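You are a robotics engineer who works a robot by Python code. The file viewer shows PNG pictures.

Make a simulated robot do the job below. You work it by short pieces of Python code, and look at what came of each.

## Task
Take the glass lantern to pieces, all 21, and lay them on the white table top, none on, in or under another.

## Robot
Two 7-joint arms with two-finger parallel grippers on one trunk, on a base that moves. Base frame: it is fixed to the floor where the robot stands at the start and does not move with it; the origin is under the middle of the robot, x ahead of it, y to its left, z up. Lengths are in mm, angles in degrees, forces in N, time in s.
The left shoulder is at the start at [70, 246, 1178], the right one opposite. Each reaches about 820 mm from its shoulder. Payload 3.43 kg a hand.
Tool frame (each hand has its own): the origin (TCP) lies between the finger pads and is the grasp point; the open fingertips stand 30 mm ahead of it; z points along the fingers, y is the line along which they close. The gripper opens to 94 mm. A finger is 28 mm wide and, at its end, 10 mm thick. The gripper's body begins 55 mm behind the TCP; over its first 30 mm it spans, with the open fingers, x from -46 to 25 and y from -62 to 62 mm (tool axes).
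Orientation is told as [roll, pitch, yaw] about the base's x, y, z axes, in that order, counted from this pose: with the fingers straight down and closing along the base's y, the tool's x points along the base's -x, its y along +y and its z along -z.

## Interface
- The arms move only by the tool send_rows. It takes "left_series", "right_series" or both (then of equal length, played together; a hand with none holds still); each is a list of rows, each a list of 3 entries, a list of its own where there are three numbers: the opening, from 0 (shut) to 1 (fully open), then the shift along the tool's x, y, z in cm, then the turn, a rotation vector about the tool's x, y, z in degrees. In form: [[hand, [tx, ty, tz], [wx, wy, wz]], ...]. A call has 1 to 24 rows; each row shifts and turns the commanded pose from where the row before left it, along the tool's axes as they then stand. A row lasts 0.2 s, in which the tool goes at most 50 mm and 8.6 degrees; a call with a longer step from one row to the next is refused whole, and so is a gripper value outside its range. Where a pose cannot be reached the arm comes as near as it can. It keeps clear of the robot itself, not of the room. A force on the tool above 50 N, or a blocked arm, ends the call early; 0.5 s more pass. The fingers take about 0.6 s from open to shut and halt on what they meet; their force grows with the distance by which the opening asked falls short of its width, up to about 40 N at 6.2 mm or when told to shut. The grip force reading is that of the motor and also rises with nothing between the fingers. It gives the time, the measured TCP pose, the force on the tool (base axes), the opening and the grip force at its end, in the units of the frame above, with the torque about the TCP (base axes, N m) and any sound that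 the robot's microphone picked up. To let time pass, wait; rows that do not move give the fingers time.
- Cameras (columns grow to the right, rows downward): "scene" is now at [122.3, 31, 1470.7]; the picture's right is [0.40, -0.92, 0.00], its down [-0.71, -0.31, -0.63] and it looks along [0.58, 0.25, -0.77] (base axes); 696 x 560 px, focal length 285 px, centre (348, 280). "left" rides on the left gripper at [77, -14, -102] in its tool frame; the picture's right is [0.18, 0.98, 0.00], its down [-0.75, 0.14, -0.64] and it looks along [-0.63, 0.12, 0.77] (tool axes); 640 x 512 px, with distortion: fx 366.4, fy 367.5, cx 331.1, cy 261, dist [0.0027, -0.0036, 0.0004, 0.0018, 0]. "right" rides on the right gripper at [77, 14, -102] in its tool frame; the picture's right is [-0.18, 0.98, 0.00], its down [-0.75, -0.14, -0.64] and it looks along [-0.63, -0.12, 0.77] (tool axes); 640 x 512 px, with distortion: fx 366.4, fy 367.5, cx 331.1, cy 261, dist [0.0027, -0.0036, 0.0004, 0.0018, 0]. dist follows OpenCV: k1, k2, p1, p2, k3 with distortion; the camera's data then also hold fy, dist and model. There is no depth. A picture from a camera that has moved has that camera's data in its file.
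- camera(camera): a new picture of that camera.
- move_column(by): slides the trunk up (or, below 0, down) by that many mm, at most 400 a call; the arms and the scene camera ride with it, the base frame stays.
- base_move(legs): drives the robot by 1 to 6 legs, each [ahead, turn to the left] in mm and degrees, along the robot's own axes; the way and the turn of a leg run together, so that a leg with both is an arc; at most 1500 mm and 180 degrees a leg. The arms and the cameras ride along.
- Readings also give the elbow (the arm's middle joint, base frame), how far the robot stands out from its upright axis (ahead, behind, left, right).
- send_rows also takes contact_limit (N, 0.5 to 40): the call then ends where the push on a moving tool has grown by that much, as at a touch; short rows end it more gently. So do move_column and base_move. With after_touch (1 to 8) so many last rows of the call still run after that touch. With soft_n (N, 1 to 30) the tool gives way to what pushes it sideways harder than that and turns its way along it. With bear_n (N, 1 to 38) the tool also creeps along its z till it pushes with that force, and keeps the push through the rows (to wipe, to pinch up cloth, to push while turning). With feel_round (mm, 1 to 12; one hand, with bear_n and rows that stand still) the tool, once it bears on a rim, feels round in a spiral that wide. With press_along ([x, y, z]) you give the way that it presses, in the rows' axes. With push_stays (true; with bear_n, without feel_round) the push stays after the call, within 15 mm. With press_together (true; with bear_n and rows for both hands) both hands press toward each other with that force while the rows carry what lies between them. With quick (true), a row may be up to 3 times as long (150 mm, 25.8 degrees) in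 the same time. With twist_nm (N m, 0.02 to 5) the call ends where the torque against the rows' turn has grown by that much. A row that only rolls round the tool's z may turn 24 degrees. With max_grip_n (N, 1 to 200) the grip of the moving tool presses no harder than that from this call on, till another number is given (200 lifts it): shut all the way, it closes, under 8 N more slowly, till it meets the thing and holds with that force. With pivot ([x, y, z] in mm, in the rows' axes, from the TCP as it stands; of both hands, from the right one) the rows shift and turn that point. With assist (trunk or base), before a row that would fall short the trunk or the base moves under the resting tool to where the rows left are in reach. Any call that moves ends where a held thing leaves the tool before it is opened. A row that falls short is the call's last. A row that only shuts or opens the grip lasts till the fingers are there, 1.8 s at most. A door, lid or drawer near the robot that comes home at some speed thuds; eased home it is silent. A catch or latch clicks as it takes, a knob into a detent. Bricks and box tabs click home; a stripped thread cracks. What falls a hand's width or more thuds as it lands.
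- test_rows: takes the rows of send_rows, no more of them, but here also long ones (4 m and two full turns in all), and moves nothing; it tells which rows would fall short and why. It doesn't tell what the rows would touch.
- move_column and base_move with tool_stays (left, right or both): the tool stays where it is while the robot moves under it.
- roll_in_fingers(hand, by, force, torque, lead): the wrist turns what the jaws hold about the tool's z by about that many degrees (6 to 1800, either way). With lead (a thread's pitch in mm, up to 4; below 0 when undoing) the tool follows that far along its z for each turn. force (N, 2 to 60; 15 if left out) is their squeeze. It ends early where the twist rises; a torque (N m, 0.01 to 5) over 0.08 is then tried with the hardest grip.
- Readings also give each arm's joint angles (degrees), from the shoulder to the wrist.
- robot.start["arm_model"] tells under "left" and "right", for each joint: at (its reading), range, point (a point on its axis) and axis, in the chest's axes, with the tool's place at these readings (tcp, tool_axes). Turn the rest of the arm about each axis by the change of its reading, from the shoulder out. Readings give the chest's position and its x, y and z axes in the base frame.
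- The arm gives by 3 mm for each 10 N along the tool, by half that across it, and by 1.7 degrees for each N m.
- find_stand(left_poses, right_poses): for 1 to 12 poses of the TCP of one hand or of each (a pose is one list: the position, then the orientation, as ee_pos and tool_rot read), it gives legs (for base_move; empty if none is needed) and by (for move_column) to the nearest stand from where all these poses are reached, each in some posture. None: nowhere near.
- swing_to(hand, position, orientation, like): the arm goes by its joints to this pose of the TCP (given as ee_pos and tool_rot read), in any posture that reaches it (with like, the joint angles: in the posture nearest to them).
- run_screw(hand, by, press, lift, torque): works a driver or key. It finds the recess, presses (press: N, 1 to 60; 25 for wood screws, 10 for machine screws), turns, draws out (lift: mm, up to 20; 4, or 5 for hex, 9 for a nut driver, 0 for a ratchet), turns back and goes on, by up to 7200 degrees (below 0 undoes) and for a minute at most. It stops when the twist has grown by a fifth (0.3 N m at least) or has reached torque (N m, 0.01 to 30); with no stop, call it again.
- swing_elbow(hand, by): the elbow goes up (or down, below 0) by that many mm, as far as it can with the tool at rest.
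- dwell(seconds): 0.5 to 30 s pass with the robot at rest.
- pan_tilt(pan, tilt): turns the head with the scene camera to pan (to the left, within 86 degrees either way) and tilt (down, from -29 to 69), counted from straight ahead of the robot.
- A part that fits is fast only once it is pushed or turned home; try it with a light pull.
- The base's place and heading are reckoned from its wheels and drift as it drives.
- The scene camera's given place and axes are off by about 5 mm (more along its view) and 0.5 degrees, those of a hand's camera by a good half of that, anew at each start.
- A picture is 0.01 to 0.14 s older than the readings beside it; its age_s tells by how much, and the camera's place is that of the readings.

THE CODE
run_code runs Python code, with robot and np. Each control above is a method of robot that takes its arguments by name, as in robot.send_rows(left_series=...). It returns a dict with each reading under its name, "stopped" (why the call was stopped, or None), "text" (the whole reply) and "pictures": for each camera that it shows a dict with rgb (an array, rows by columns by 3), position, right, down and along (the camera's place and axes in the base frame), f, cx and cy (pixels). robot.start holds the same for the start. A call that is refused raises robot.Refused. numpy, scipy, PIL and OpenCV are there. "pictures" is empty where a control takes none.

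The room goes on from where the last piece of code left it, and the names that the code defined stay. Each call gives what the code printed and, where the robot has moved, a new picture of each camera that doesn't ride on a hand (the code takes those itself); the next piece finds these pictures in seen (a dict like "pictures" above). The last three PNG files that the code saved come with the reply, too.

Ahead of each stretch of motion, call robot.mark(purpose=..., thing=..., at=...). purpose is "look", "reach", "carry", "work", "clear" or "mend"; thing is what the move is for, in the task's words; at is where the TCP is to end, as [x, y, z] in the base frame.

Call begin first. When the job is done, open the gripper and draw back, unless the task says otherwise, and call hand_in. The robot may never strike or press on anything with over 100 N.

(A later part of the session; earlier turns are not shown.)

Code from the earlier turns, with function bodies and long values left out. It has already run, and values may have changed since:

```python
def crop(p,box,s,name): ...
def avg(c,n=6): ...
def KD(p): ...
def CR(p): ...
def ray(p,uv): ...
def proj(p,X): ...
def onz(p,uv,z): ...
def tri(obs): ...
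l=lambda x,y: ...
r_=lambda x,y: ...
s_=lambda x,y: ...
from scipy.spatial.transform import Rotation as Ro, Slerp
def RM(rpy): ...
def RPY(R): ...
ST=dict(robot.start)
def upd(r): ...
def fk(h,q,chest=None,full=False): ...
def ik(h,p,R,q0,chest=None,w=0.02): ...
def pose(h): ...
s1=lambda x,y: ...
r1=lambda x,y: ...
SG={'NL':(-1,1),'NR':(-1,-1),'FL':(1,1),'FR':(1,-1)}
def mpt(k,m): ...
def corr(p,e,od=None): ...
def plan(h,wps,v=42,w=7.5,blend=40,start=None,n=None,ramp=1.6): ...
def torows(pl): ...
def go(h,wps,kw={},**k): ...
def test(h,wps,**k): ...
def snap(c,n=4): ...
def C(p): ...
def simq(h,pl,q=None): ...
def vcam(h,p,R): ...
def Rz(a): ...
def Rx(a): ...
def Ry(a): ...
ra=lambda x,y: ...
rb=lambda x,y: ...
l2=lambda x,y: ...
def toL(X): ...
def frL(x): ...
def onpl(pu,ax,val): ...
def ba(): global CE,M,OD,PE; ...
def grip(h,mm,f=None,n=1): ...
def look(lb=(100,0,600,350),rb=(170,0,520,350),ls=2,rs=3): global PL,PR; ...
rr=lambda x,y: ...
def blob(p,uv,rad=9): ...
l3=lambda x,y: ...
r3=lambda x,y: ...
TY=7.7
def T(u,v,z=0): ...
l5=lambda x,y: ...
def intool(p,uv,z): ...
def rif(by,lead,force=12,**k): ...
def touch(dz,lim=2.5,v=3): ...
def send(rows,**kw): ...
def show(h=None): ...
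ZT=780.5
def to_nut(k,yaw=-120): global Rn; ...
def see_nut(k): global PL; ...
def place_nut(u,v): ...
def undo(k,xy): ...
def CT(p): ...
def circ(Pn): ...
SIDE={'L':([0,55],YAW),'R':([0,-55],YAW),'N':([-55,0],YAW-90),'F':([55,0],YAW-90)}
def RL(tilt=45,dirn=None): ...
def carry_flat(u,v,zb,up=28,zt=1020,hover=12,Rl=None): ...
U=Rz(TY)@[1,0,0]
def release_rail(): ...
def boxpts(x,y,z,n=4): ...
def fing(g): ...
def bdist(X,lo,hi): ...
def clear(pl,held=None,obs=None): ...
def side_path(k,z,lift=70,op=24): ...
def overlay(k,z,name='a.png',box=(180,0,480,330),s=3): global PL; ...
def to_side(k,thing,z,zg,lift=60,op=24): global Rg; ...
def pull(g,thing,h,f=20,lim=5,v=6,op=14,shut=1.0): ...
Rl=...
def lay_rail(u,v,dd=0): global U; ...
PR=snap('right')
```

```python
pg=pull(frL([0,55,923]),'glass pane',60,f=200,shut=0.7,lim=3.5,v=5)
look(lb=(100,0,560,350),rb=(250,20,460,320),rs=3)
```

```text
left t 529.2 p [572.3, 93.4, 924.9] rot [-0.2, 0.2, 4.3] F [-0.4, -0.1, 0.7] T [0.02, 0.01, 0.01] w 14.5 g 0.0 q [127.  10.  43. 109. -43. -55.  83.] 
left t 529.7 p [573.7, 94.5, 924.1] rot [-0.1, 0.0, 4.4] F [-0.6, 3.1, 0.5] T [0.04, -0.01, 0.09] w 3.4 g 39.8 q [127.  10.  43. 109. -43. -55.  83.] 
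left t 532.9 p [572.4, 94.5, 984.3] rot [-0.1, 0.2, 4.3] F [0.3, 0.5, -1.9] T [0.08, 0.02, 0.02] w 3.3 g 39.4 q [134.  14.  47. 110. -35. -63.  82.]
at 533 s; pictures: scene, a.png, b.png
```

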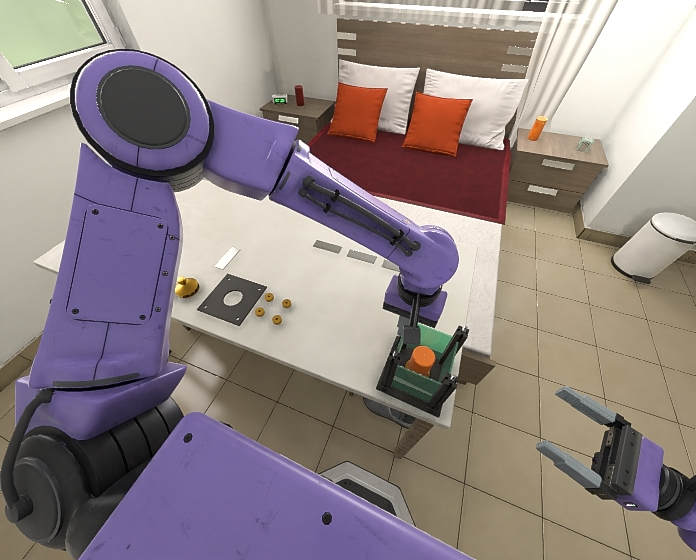

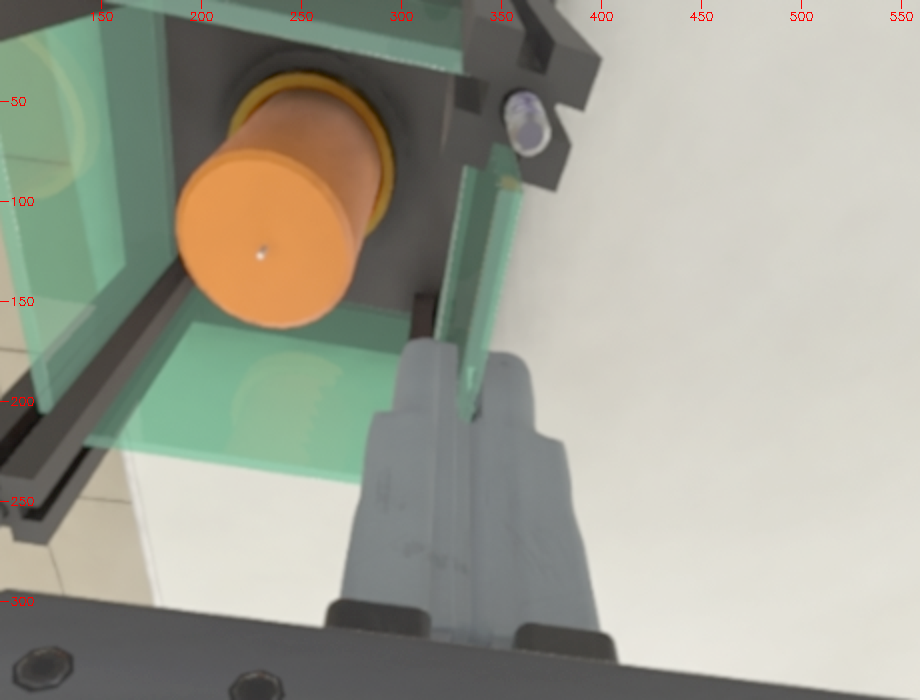

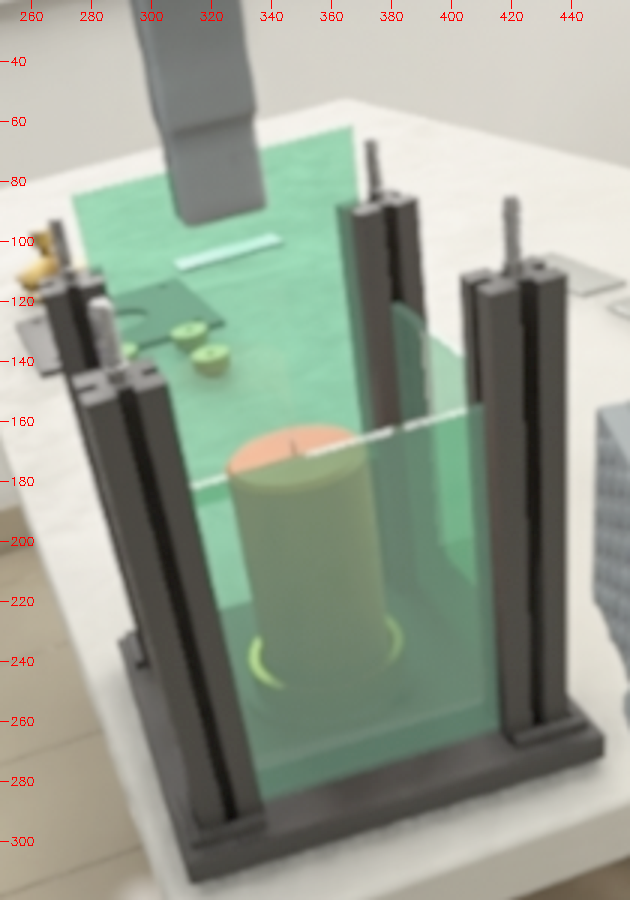

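```python
p=pose('left')[0]
r=go('left',[(p+[0,1,102],None)],kw=dict(contact_limit=3),v=5);show('left')
look(lb=(100,0,560,350),rb=(240,0,460,220),rs=4)
rq=lambda x,y:(PR,(240+x/4-.5,y/4-.5))
```

```text
left t 537.9 p [573.7, 95.8, 1085.8] rot [-0.2, 0.2, 4.3] F [0.1, 0.6, -0.4] T [0.02, 0.04, 0.0] w 3.3 g 39.8 q [143.  18.  52. 107. -20. -79.  82.]
at 538 s; pictures: scene, a.png, b.png
```

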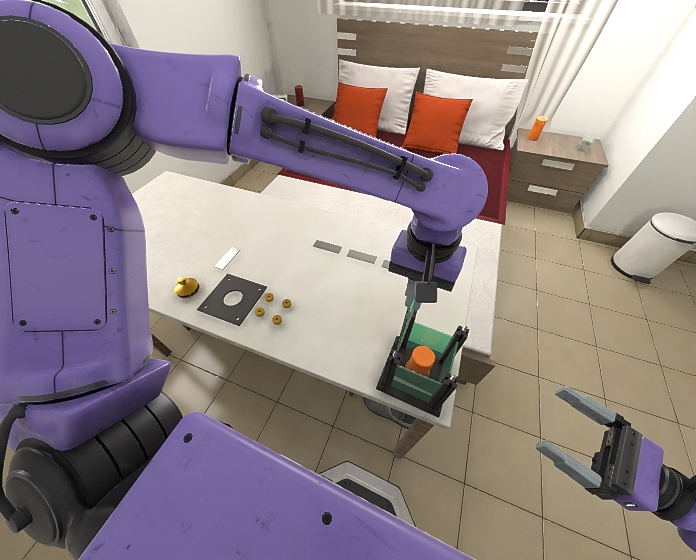

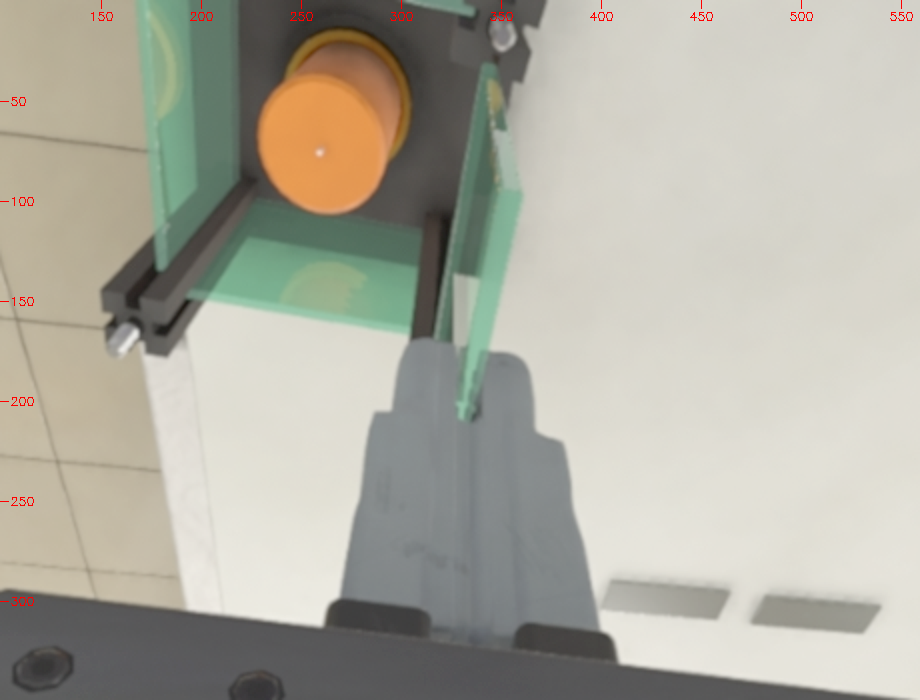

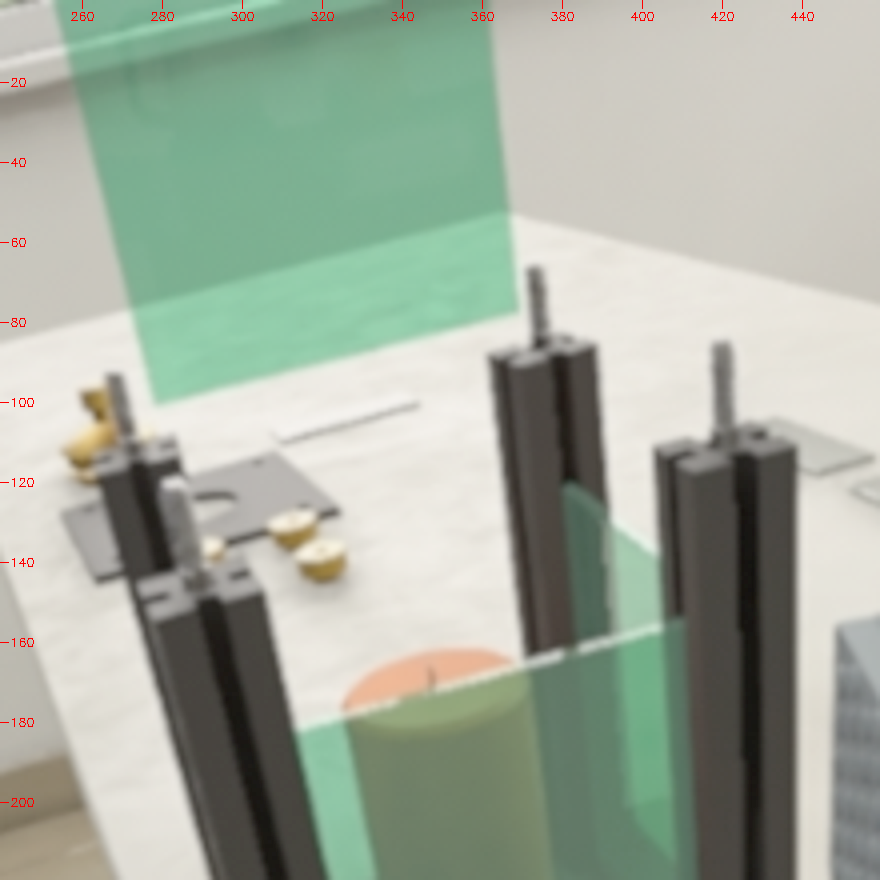

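```python
print([onpl(rq(*u),1,53.5) for u in [(157,405),(519,311)]],pose('left')[0])
ZB=134;PANE=boxpts((-48,48),(-2,2),(15,134),7)
def carry_pane(u,v,dd=0,up=28,zt=1095):
    global U,Rl
    Rl=RL(45,TY+dd);U=Rz(TY+dd)@[1,0,0]
    assert 2<ST['left_width']<5 and not ST['stopped']
    w,d=carry_flat(u,v,ZB,hover=14,Rl=Rl,zt=zt,up=up)
    pl=plan('left',w,w=7.5);c=clear(pl,PANE);print(c[[0,4,5]])
    assert c[0].min()>20 and c[4][3:].min()>10
    t=robot.test_rows(left_series=torows(pl)[:24])['text'];assert 'every row' in t,t
    robot.mark(purpose="carry",thing="glass pane",at=(d-[0,0,14]).tolist())
    r=go('left',w,w=7.5);show('left');assert not r['stopped']
    r=go('left',[(d-[0,0,21],Rl)],v=2.5,kw=dict(contact_limit=1.8));show('left')
    tp,tR=pose('left');e=tp+tR@[0,-2,ZB];print('edge',e)
    assert r['stopped'] and 776<e[2]<784.5
    return e
E=carry_pane(365,280)
look(lb=(200,0,520,330),ls=2,rb=(340,20,560,200),rs=4)
```

```text
[array([-46.1,  53.5, 952.2]), array([ 49.5,  53.5, 952.3])] [ 573.7   95.8 1085.8]
[[178. 191. 205. 199. 190. 183. 176. 168. 159. 140. 112.  87.  71.  63.  62.  61.  61.]
 [  3.   3.  17.  27.  45.  65.  86. 109. 128. 138. 136. 131. 128. 130. 137. 138. 138.]
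 [171. 184. 196. 192. 189. 187. 186. 185. 183. 170. 150. 130. 111.  93.  63.  27.  14.]]
left t 541.6 p [728.4, 246.9, 890.5] rot [45.0, 0.0, -82.1] F [0.1, -0.6, -1.9] T [-0.03, 0.05, -0.01] w 3.3 g 40.2 q [ 109.   34.   42.  107. -130.  -55.   32.] 
>> ["stopped in row 10 (left hand): the force on the tool changed by as much as was asked; the commanded pose now lies on the row's line, as far along as t"]
left t 544.2 p [731.4, 247.2, 873.4] rot [45.0, 0.0, -82.0] F [-0.4, 0.0, -2.0] T [-0.01, 0.04, 0.01] w 3.3 g 39.8 q [ 107.   33.   41.  105. -132.  -54.   34.] STOP
edge [823.8 260.2 777.2]
at 544 s; pictures: scene, a.png, b.png
```

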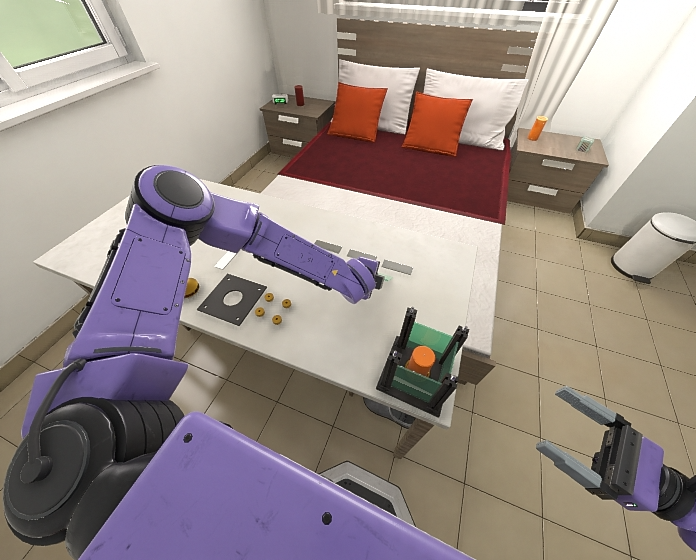

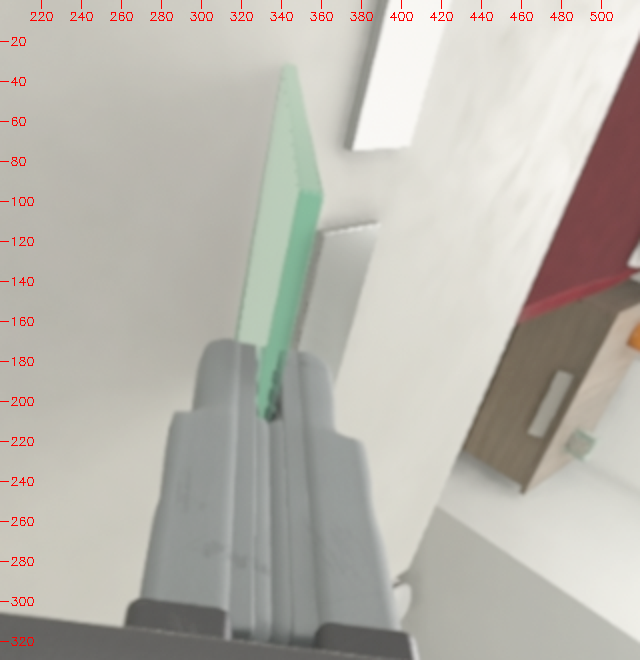

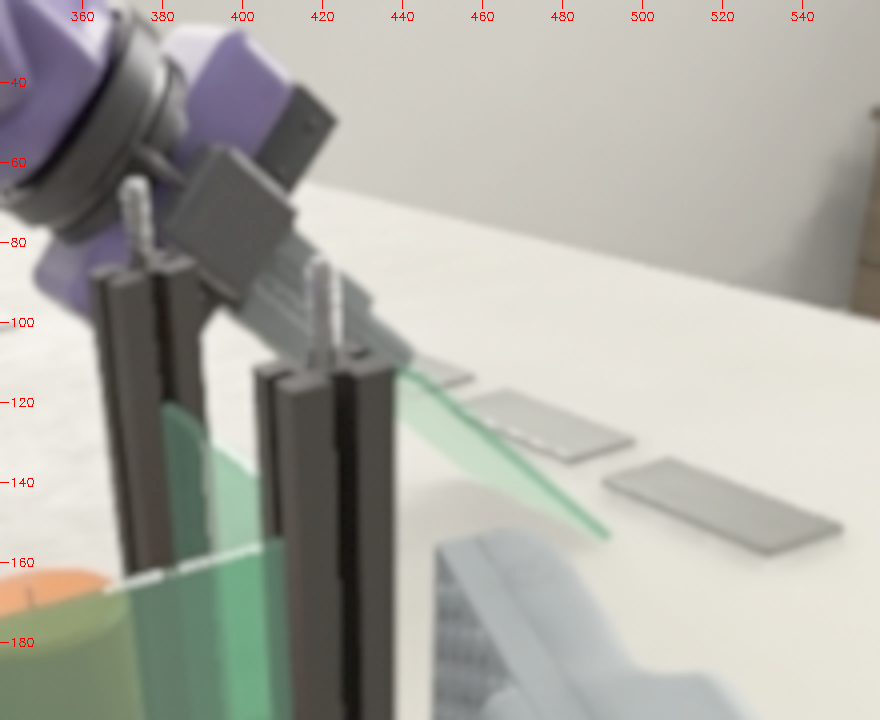

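```python
def lower_pane(E,L=119.,zt=15.,w=26.):
    E=E.copy();p=pose('left')[0]
    def tcp(a,k): return E+[0,0,k*(780-E[2])]+L*(-np.cos(np.radians(a))*U+[0,0,np.sin(np.radians(a))])-Rl@[0,-w/2,zt]+U*1.0*k
    a1=np.degrees(np.arcsin((3+(30-zt+10)*.7071)/L))
    wp=[(tcp(40+(a1-40)*k,k),Rl) for k in np.linspace(0,1,6)[1:]]
    robot.mark(purpose="carry",thing="glass pane",at=wp[-1][0].tolist())
    send({'left':[[x/94,[0,0,0],[0,0,0]] for x in (14,w)]});show('left')
    r=go('left',wp,v=5,kw=dict(contact_limit=4));show('left')
    tp,tR=pose('left');print('tip',tp+tR@[0,-w/2-10,30])
lower_pane(E)
look(lb=(200,0,520,330),ls=3,rb=(340,20,560,200),rs=4)
```

```text
left t 544.9 p [729.7, 247.6, 873.8] rot [45.1, 0.0, -82.5] F [0.0, 0.0, -0.8] T [0.0, 0.03, 0.0] w 25.7 g 0.2 q [ 107.   33.   41.  105. -132.  -54.   33.] 
left t 548.1 p [709.1, 242.9, 821.0] rot [45.0, 0.1, -82.1] F [-0.2, -0.6, -0.5] T [0.06, 0.0, -0.02] w 25.7 g 0.2 q [  99.   32.   41.  103. -140.  -57.   42.] 
tip [714.  243.6 783.5]
at 548 s; pictures: scene, a.png, b.png
```

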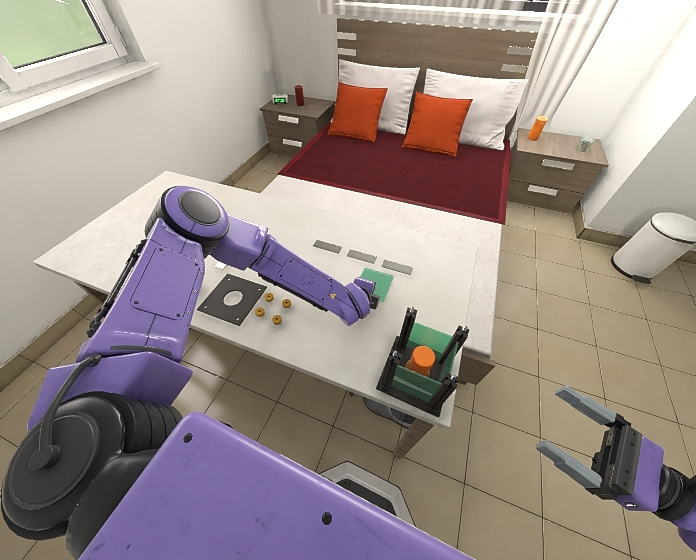

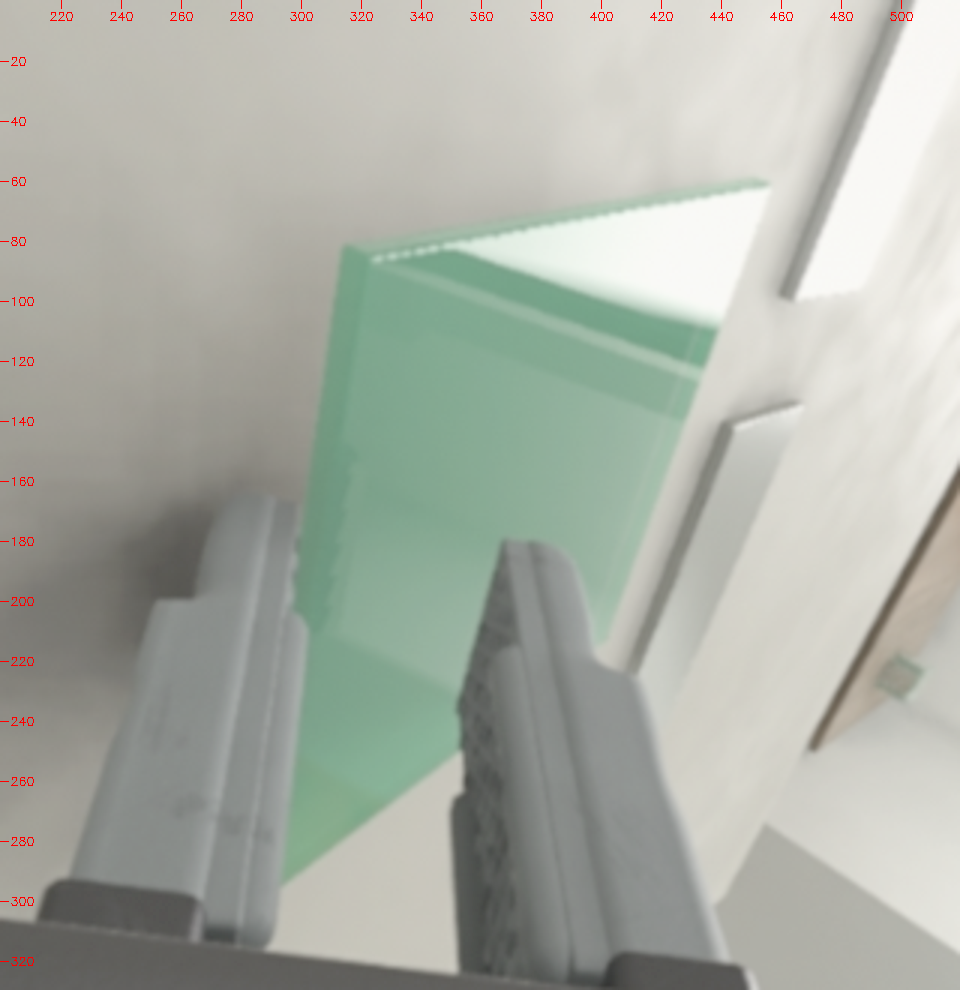

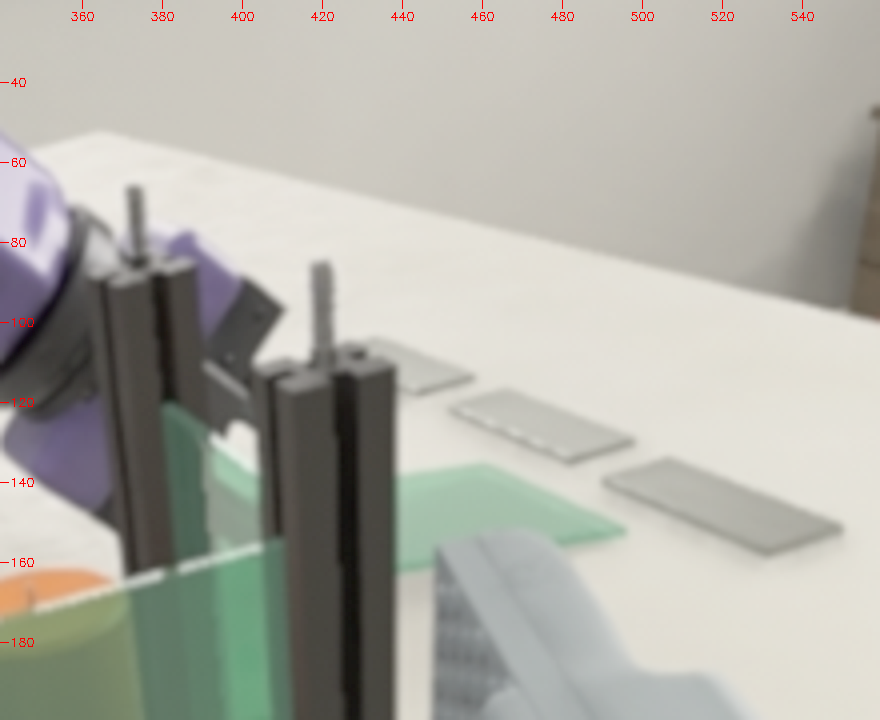

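```python
def toT(X): return Rz(-TY)@(np.array(X)-[498,-67,ZT])
def withdraw():
    p=pose('left')[0]
    robot.mark(purpose="clear",thing="glass pane",at=(p-U*32).tolist())
    go('left',[(p-U*32,None)],v=5);show('left')
withdraw()
look(lb=(200,0,520,330),ls=3,rb=(340,20,560,200),rs=4)
```

```text
left t 550.2 p [677.3, 240.0, 821.1] rot [45.0, 0.1, -82.1] F [-0.3, 0.3, 0.5] T [0.01, -0.02, 0.03] w 25.6 g 0.0 q [  99.   34.   40.  110. -142.  -62.   46.]
at 550 s; pictures: scene, a.png, b.png
```

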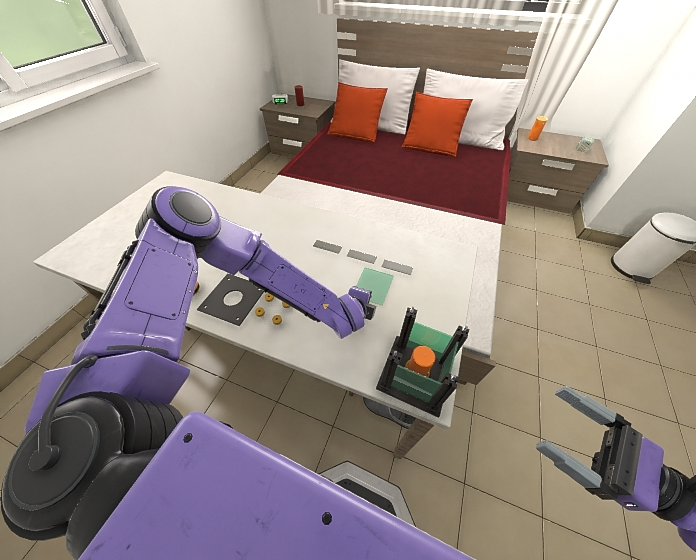

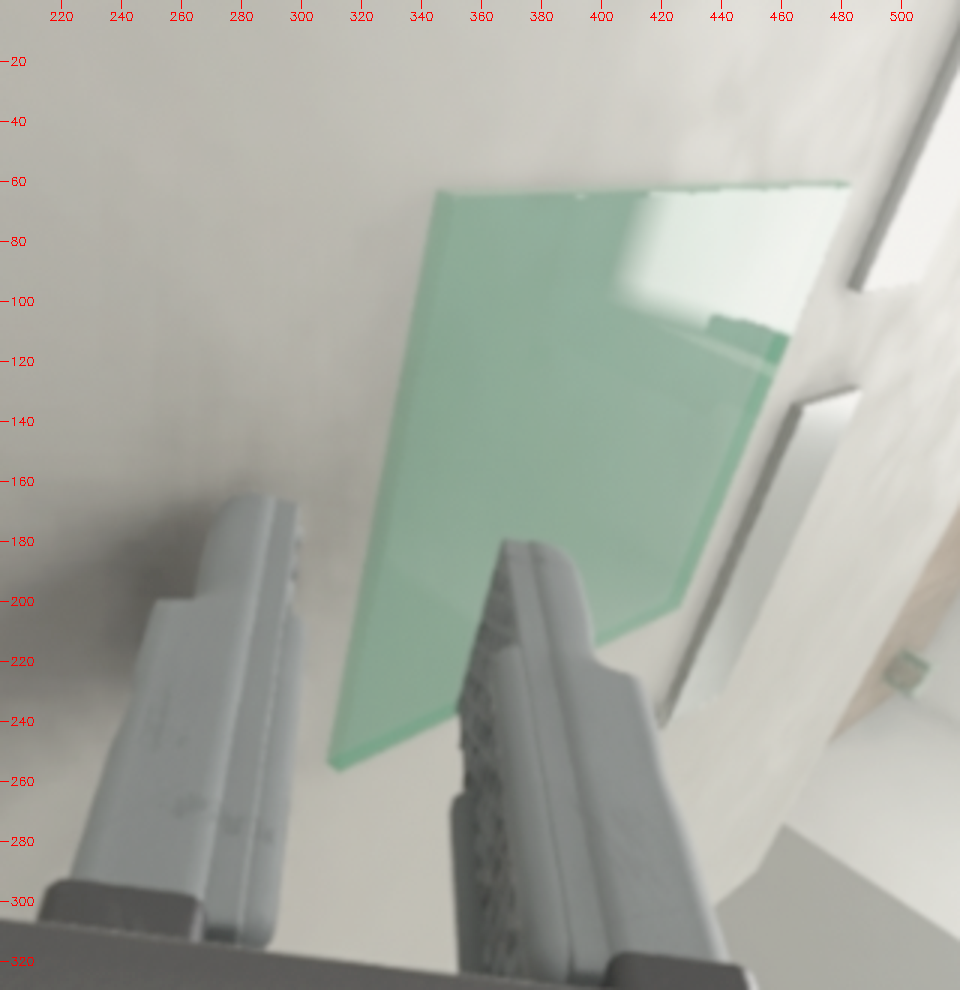

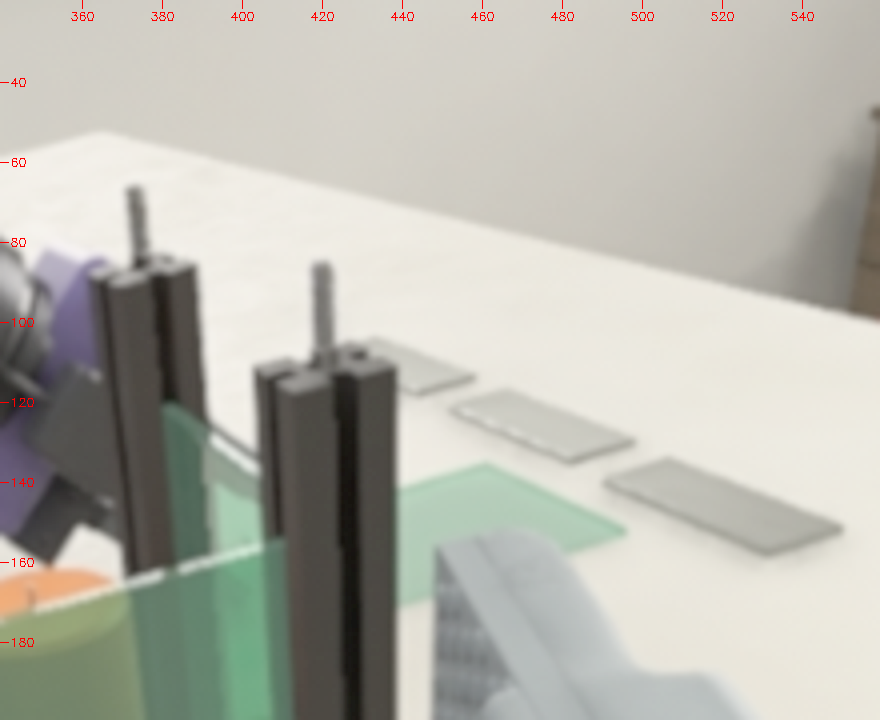

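```python
l9=lambda x,y:(200+x/3-.5,y/3-.5)
print([toT(onz(CT(PL),l9(*u),ZT+2)) for u in [(443,193),(850,184),(680,607),(333,767),(853,290),(795,405)]])
def side_path(k,z,lift=70,op=24):
    xy,yaw=SIDE[k];g=frL([xy[0],xy[1],z]);Rg=RM([0,0,yaw]);p,R=pose('left')
    Rm=Slerp([0,1],Ro.from_matrix([R,Rg]))(0.6).as_matrix()
    mid=np.array([(p[0]+g[0])/2+15,max((p[1]+g[1])/2,min(p[1]-30,230)),1018])
    return [(p+[0,0,lift],None),(mid,Rm,op),([g[0],g[1]+2,1022],Rg),(g,Rg)],g,Rg
to_side('F','glass pane',955,923)
overlay('F',909)
```

```text
[array([256.4, 327.6,   2. ]), array([376. , 327.4,   2. ]), array([377.3, 230.3,   2. ]), array([257.1, 231.4,   2. ]), array([399.7, 305.7,   2. ]), array([395. , 280.2,   2. ])]
[[ 58.  58.  60.  61.  67.  85. 100. 108. 111. 101.  63.  50.]
 [105. 105. 104.  98.  93.  90.  64.  28.  26.  35.  29.  15.]]
left t 553.0 p [631.1, 43.9, 954.3] rot [0.3, 0.0, -85.5] F [-0.2, -0.2, -0.5] T [0.0, -0.01, 0.0] w 25.6 g 0.2 q [116.   8.  57.  91. -41. -74.  -2.]
at 553 s; pictures: scene, a.png
```

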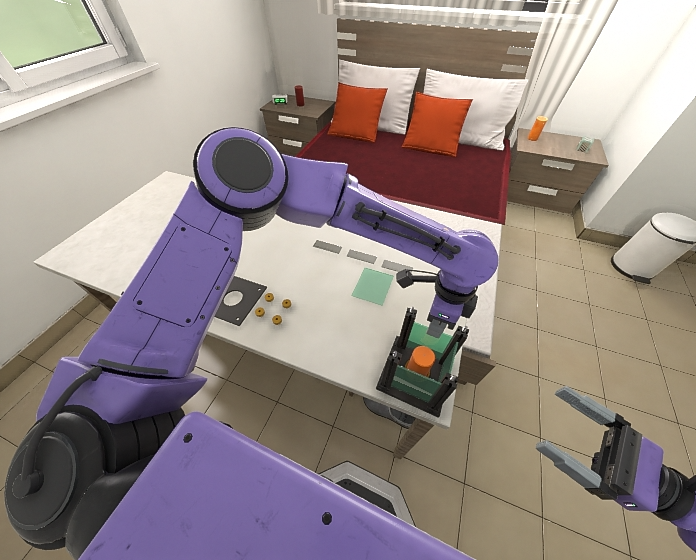

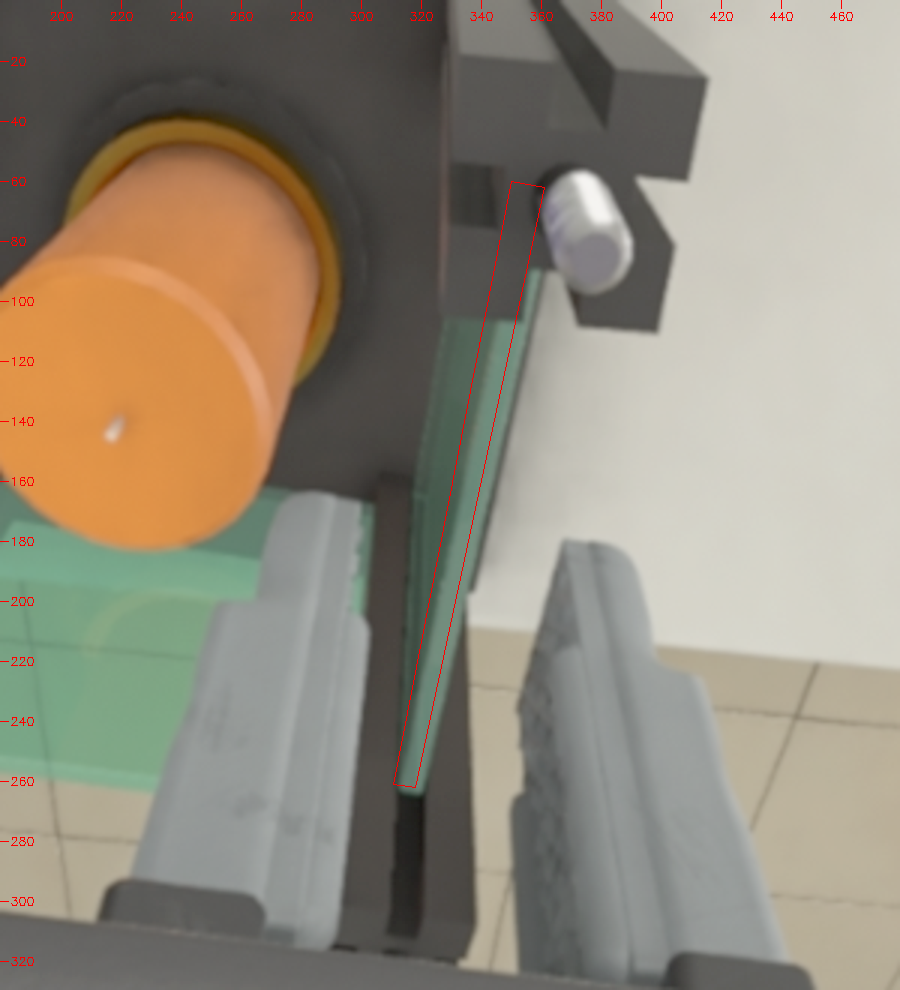

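```python
def pull_pane(xy):
    pg=pull(frL([xy[0],xy[1],923]),'glass pane',162,f=25,shut=0,lim=3.5,v=8)
    look(lb=(100,0,560,350),rb=(240,0,460,320),rs=3)
    return pg
pg=pull_pane((56,-1))
```

```text
left t 554.3 p [634.1, 48.1, 923.5] rot [-0.3, -0.3, -85.5] F [0.4, -0.8, 0.0] T [-0.04, -0.01, -0.01] w 14.5 g 0.0 q [112.   7.  54.  90. -44. -71.  -4.] 
left t 555.0 p [633.1, 47.7, 923.6] rot [-0.3, -0.3, -85.5] F [-1.1, 1.1, 0.1] T [0.0, 0.02, 0.0] w 3.0 g 39.1 q [112.   7.  54.  90. -44. -71.  -4.] 
left t 562.1 p [634.8, 48.0, 1083.2] rot [-0.3, -0.3, -85.5] F [1.1, 0.8, -1.1] T [-0.01, -0.02, 0.02] w 3.3 g 25.3 q [127.  10.  62.  87. -24. -90.  -2.]
at 562 s; pictures: scene, a.png, b.png
```

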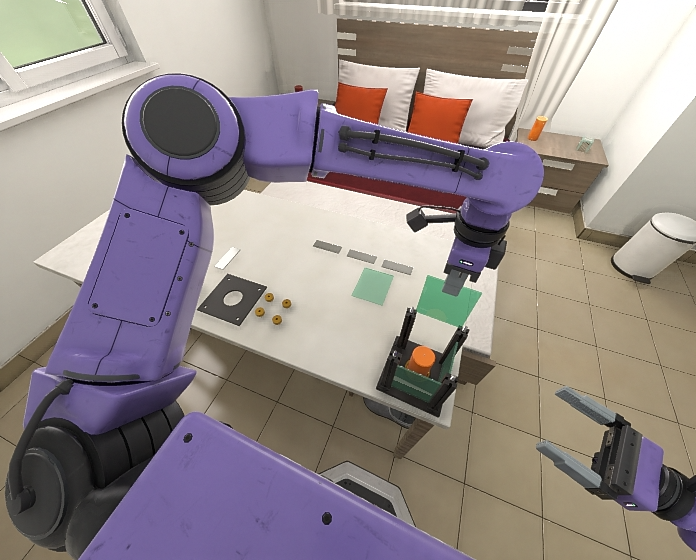

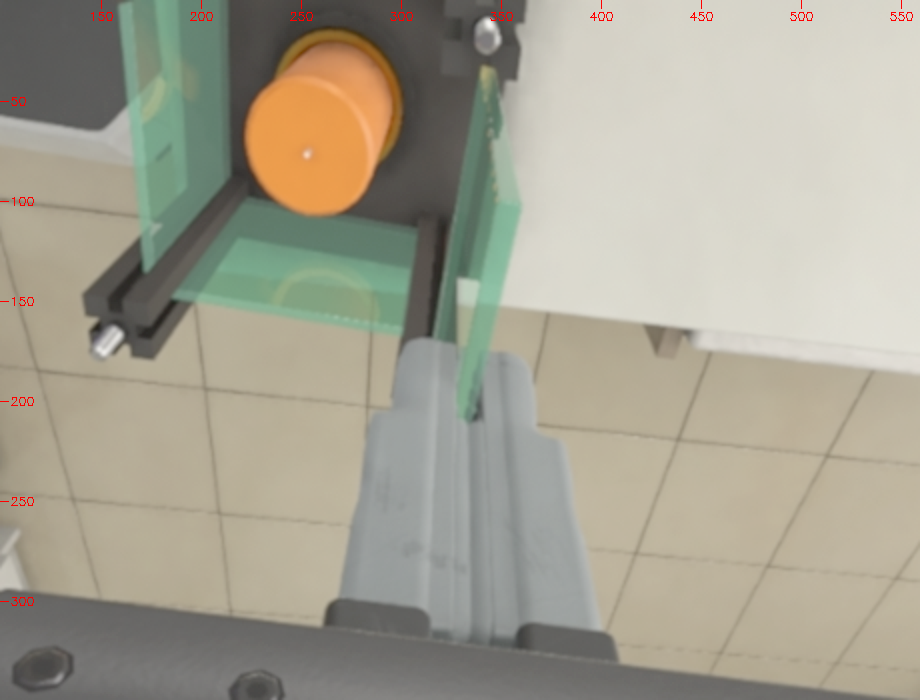

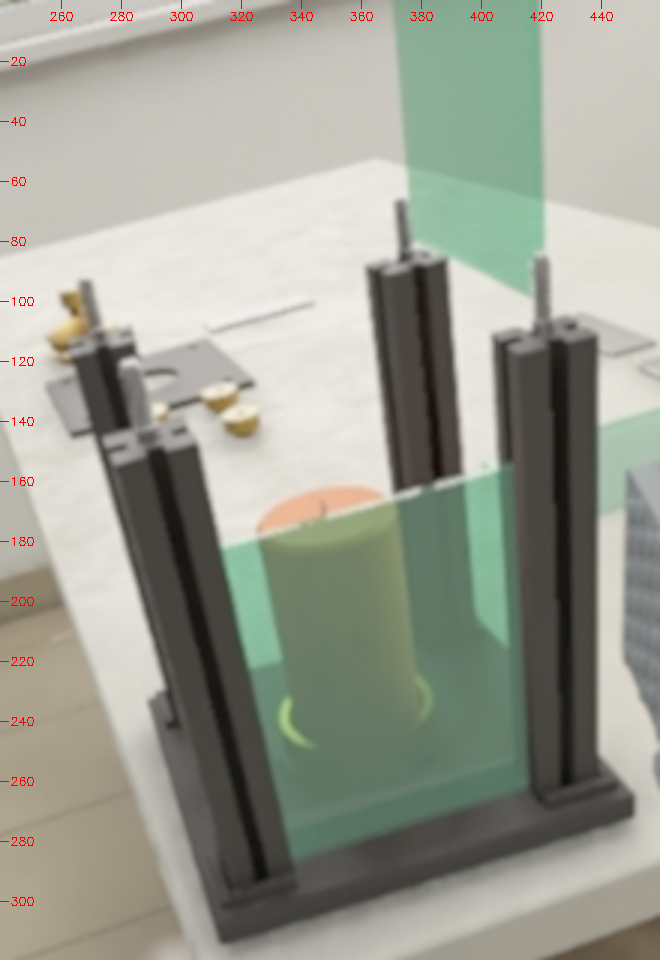

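```python
ZB=133
def lay_pane(u,v,dd=0):
    E=carry_pane(u,v,dd,up=42,zt=1118)
    lower_pane(E)
    withdraw()
    look(lb=(200,0,520,330),ls=3,rb=(280,20,560,200),rs=4)
lay_pane(360,402)
```

```text
[[176. 189. 213. 211. 202. 193. 187. 174. 161. 159. 163. 173. 182. 183. 183.]
 [  2.   2.  26.  41.  63.  91. 123. 147. 160. 172. 186. 206. 223. 225. 225.]
 [168. 181. 207. 209. 210. 211. 210. 193. 167. 141. 116.  91.  60.  26.  13.]]
left t 565.3 p [708.3, 368.0, 888.7] rot [44.9, 0.2, -82.4] F [-0.8, 0.4, -1.8] T [0.0, 0.06, 0.0] w 3.3 g 24.2 q [ 108.   58.   43.  109. -136.  -46.   10.] 
>> ["stopped in row 10 (left hand): the force on the tool changed by as much as was asked; the commanded pose now lies on the row's line, as far along as t"]
left t 567.9 p [710.3, 367.1, 873.5] rot [45.0, 0.0, -82.3] F [-0.3, 0.0, -0.8] T [-0.01, 0.03, -0.01] w 3.3 g 24.7 q [ 105.   57.   44.  107. -139.  -45.   13.] STOP
edge [802.1 379.5 778. ]
left t 568.4 p [710.4, 367.2, 873.3] rot [45.0, 0.0, -82.3] F [-0.4, -0.3, -0.6] T [0.02, 0.02, -0.03] w 26.1 g 0.3 q [ 105.   57.   44.  107. -139.  -45.   13.] 
left t 571.6 p [686.8, 362.7, 821.4] rot [45.0, 0.0, -82.3] F [-0.5, -0.4, -0.7] T [-0.02, 0.04, 0.01] w 26.4 g 0.2 q [  96.   57.   45.  107. -151.  -46.   23.] 
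tip [691.7 363.4 783.9]
left t 573.5 p [654.4, 360.4, 822.0] rot [45.0, 0.0, -82.3] F [-0.2, -0.2, 0.6] T [-0.02, 0.01, 0.01] w 26.0 g 0.1 q [  97.   62.   44.  113. -154.  -50.   25.]
at 573 s; pictures: scene, a.png, b.png
```

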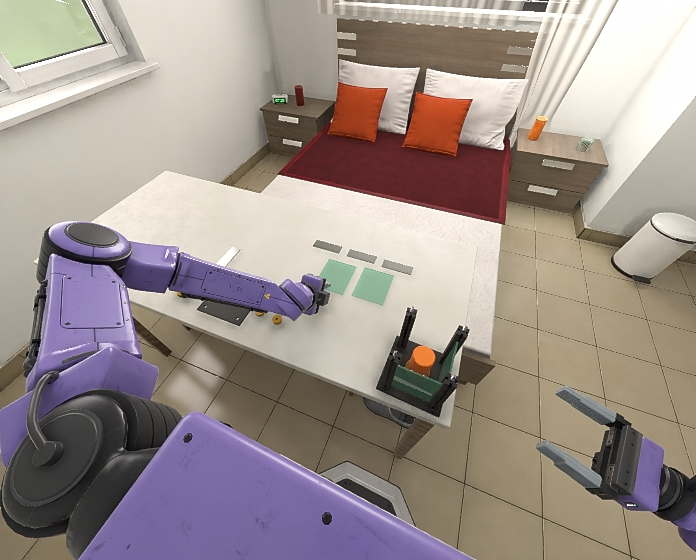

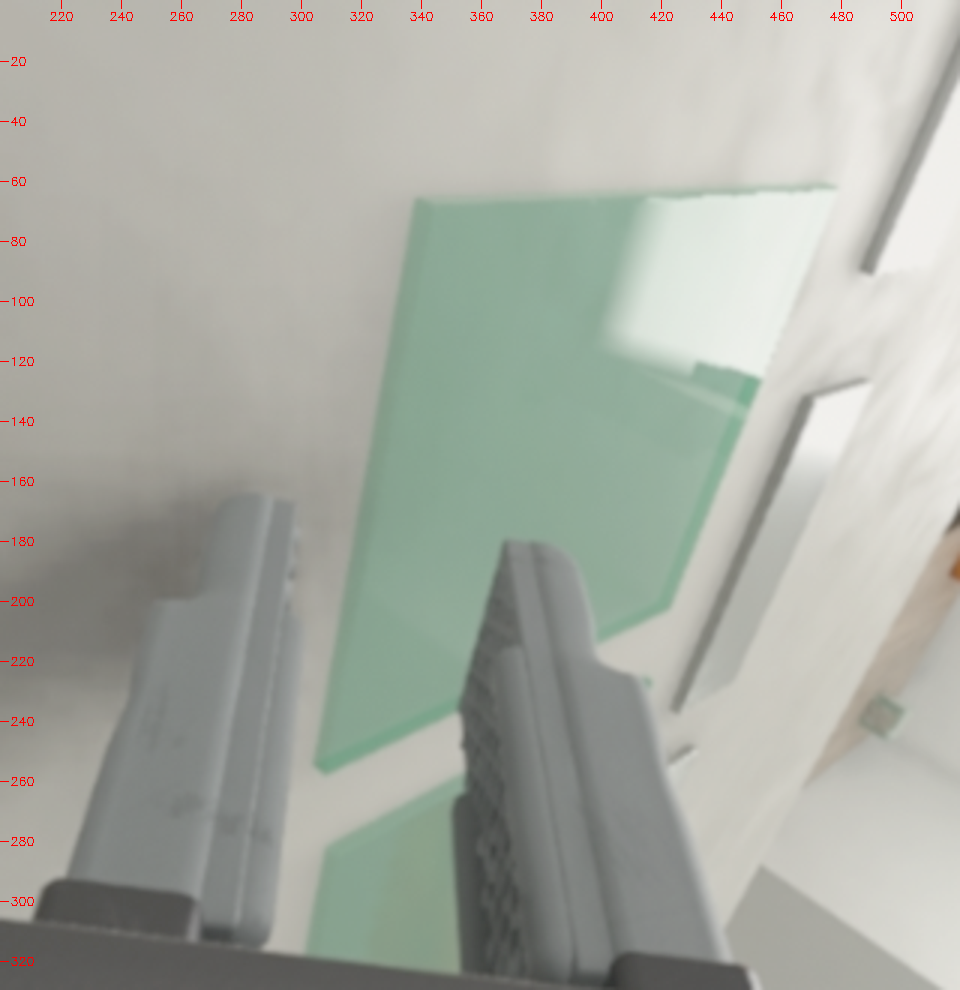

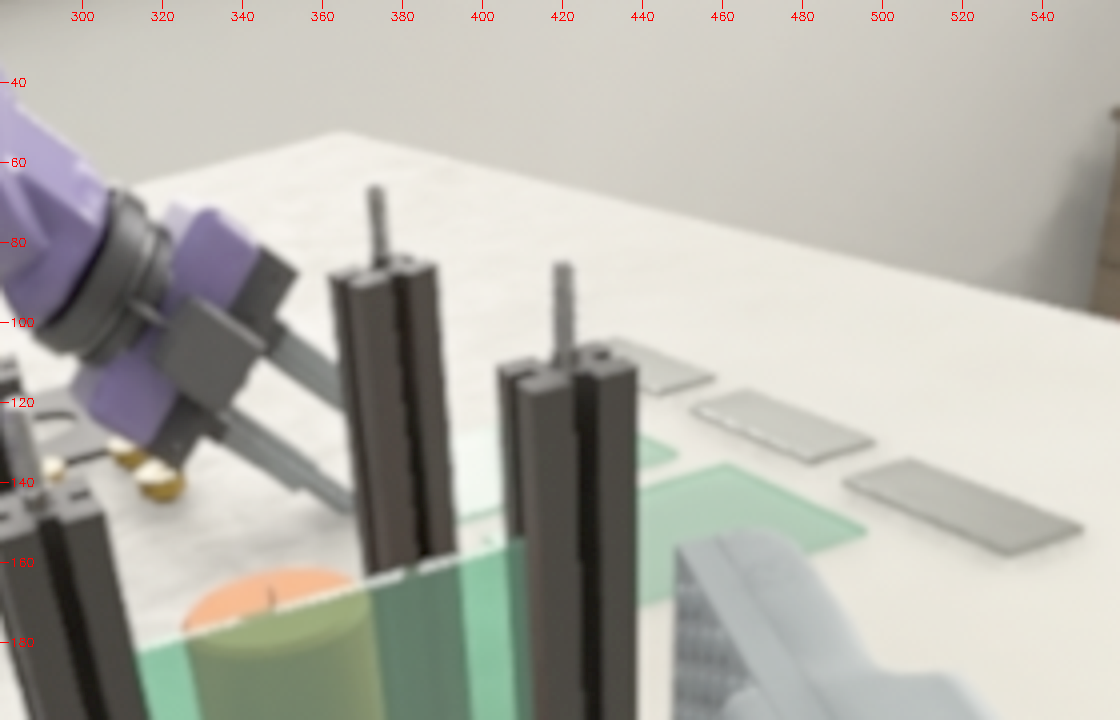

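```python
to_side('N','glass pane',955,923)
overlay('N',909)
```

```text
[[181. 181. 177. 156. 134. 122. 115. 106.  99. 106. 112. 101.  63.  50.]
 [227. 227. 223. 201. 173. 146. 119.  92.  60.  33.  27.  35.  29.  15.]]
left t 576.5 p [522.5, 34.5, 956.2] rot [0.2, 0.1, -85.3] F [-0.2, 0.9, 0.9] T [-0.01, 0.0, 0.02] w 23.3 g 0.1 q [118.  12.  61. 114. -51. -71.  17.]
at 577 s; pictures: scene, a.png
```

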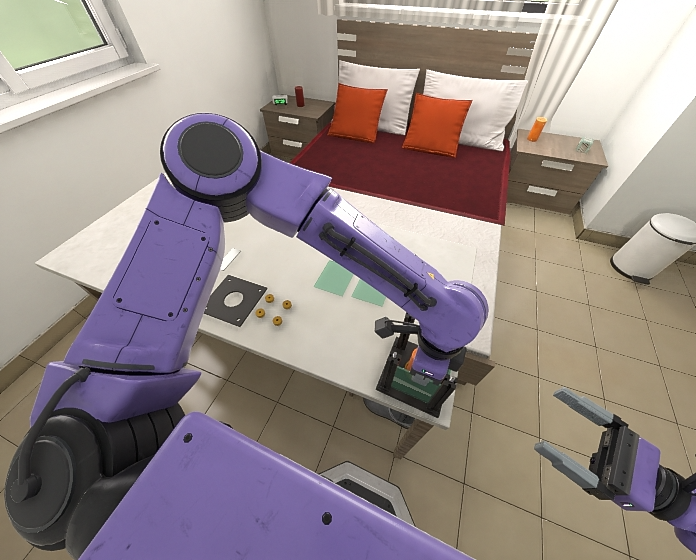

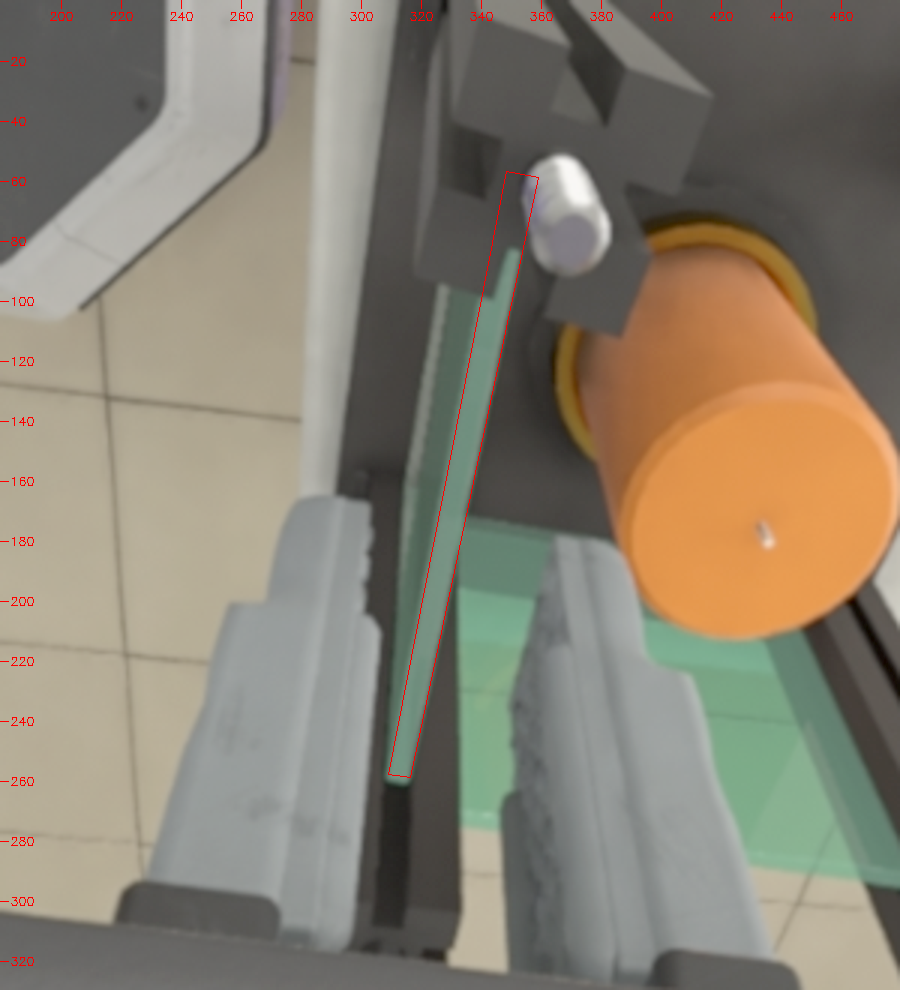

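```python
pg=pull_pane((-55.3,-1))
assert not ST['stopped'] and ST['left_wrist_force'][2]>-2.8
lay_pane(360,524)
```

```text
left t 577.9 p [524.4, 37.4, 921.5] rot [0.2, 0.1, -85.3] F [-0.9, 0.1, -0.3] T [0.01, 0.02, -0.02] w 15.3 g 0.0 q [115.  11.  58. 112. -56. -67.  17.] 
left t 578.7 p [524.0, 37.9, 921.2] rot [-0.2, 0.1, -85.3] F [-1.7, -0.8, -0.5] T [0.02, 0.03, -0.02] w 3.1 g 39.8 q [115.  11.  58. 112. -56. -67.  16.] 
left t 585.9 p [524.4, 38.1, 1082.9] rot [-0.2, 0.1, -85.3] F [0.6, -0.4, 0.0] T [-0.03, 0.0, 0.0] w 3.2 g 24.5 q [131.  18.  69. 111. -29. -86.  14.] 
[[176. 188. 214. 213. 205. 199. 199. 207. 217. 223. 227. 237. 250. 265. 286. 303. 305. 305.]
 [  2.   2.  26.  42.  47.  36.  63. 101. 139. 172. 200. 227. 254. 280. 310. 333. 336. 336.]
 [168. 181. 207. 209. 209. 209. 211. 212. 209. 193. 172. 151. 130. 110.  90.  61.  26.  13.]]
left t 589.7 p [692.0, 489.4, 887.9] rot [45.3, -0.2, -82.3] F [-0.8, -0.2, -0.9] T [0.01, 0.08, 0.01] w 3.2 g 24.4 q [ 105.   74.   47.  101. -130.  -31.  -19.] 
>> ["stopped in row 10 (left hand): the force on the tool changed by as much as was asked; the commanded pose now lies on the row's line, as far along as t"]
left t 592.3 p [693.6, 487.2, 872.1] rot [45.3, -0.2, -82.3] F [-0.7, -0.4, -0.3] T [-0.02, 0.05, -0.01] w 3.2 g 24.4 q [ 102.   72.   47.   99. -134.  -29.  -15.] STOP
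edge [785.9 499.3 777.1]
left t 593.3 p [693.7, 487.2, 871.8] rot [45.1, -0.2, -82.3] F [0.8, 0.1, 0.2] T [-0.03, 0.02, 0.01] w 26.4 g 0.1 q [ 102.   72.   47.   99. -134.  -29.  -15.] 
left t 596.5 p [668.4, 483.4, 818.8] rot [44.9, 0.3, -82.3] F [0.2, 0.3, -0.2] T [-0.03, -0.02, -0.01] w 26.4 g 0.8 q [  91.   72.   51.   99. -152.  -28.   -0.] 
tip [673.2 484.2 781.3]
left t 598.4 p [636.1, 478.2, 819.5] rot [44.9, 0.3, -82.3] F [-0.3, -0.7, -0.2] T [0.03, -0.01, -0.02] w 26.6 g 0.1 q [  91.   78.   51.  106. -155.  -30.    1.]
at 598 s; pictures: scene, a.png, b.png
```

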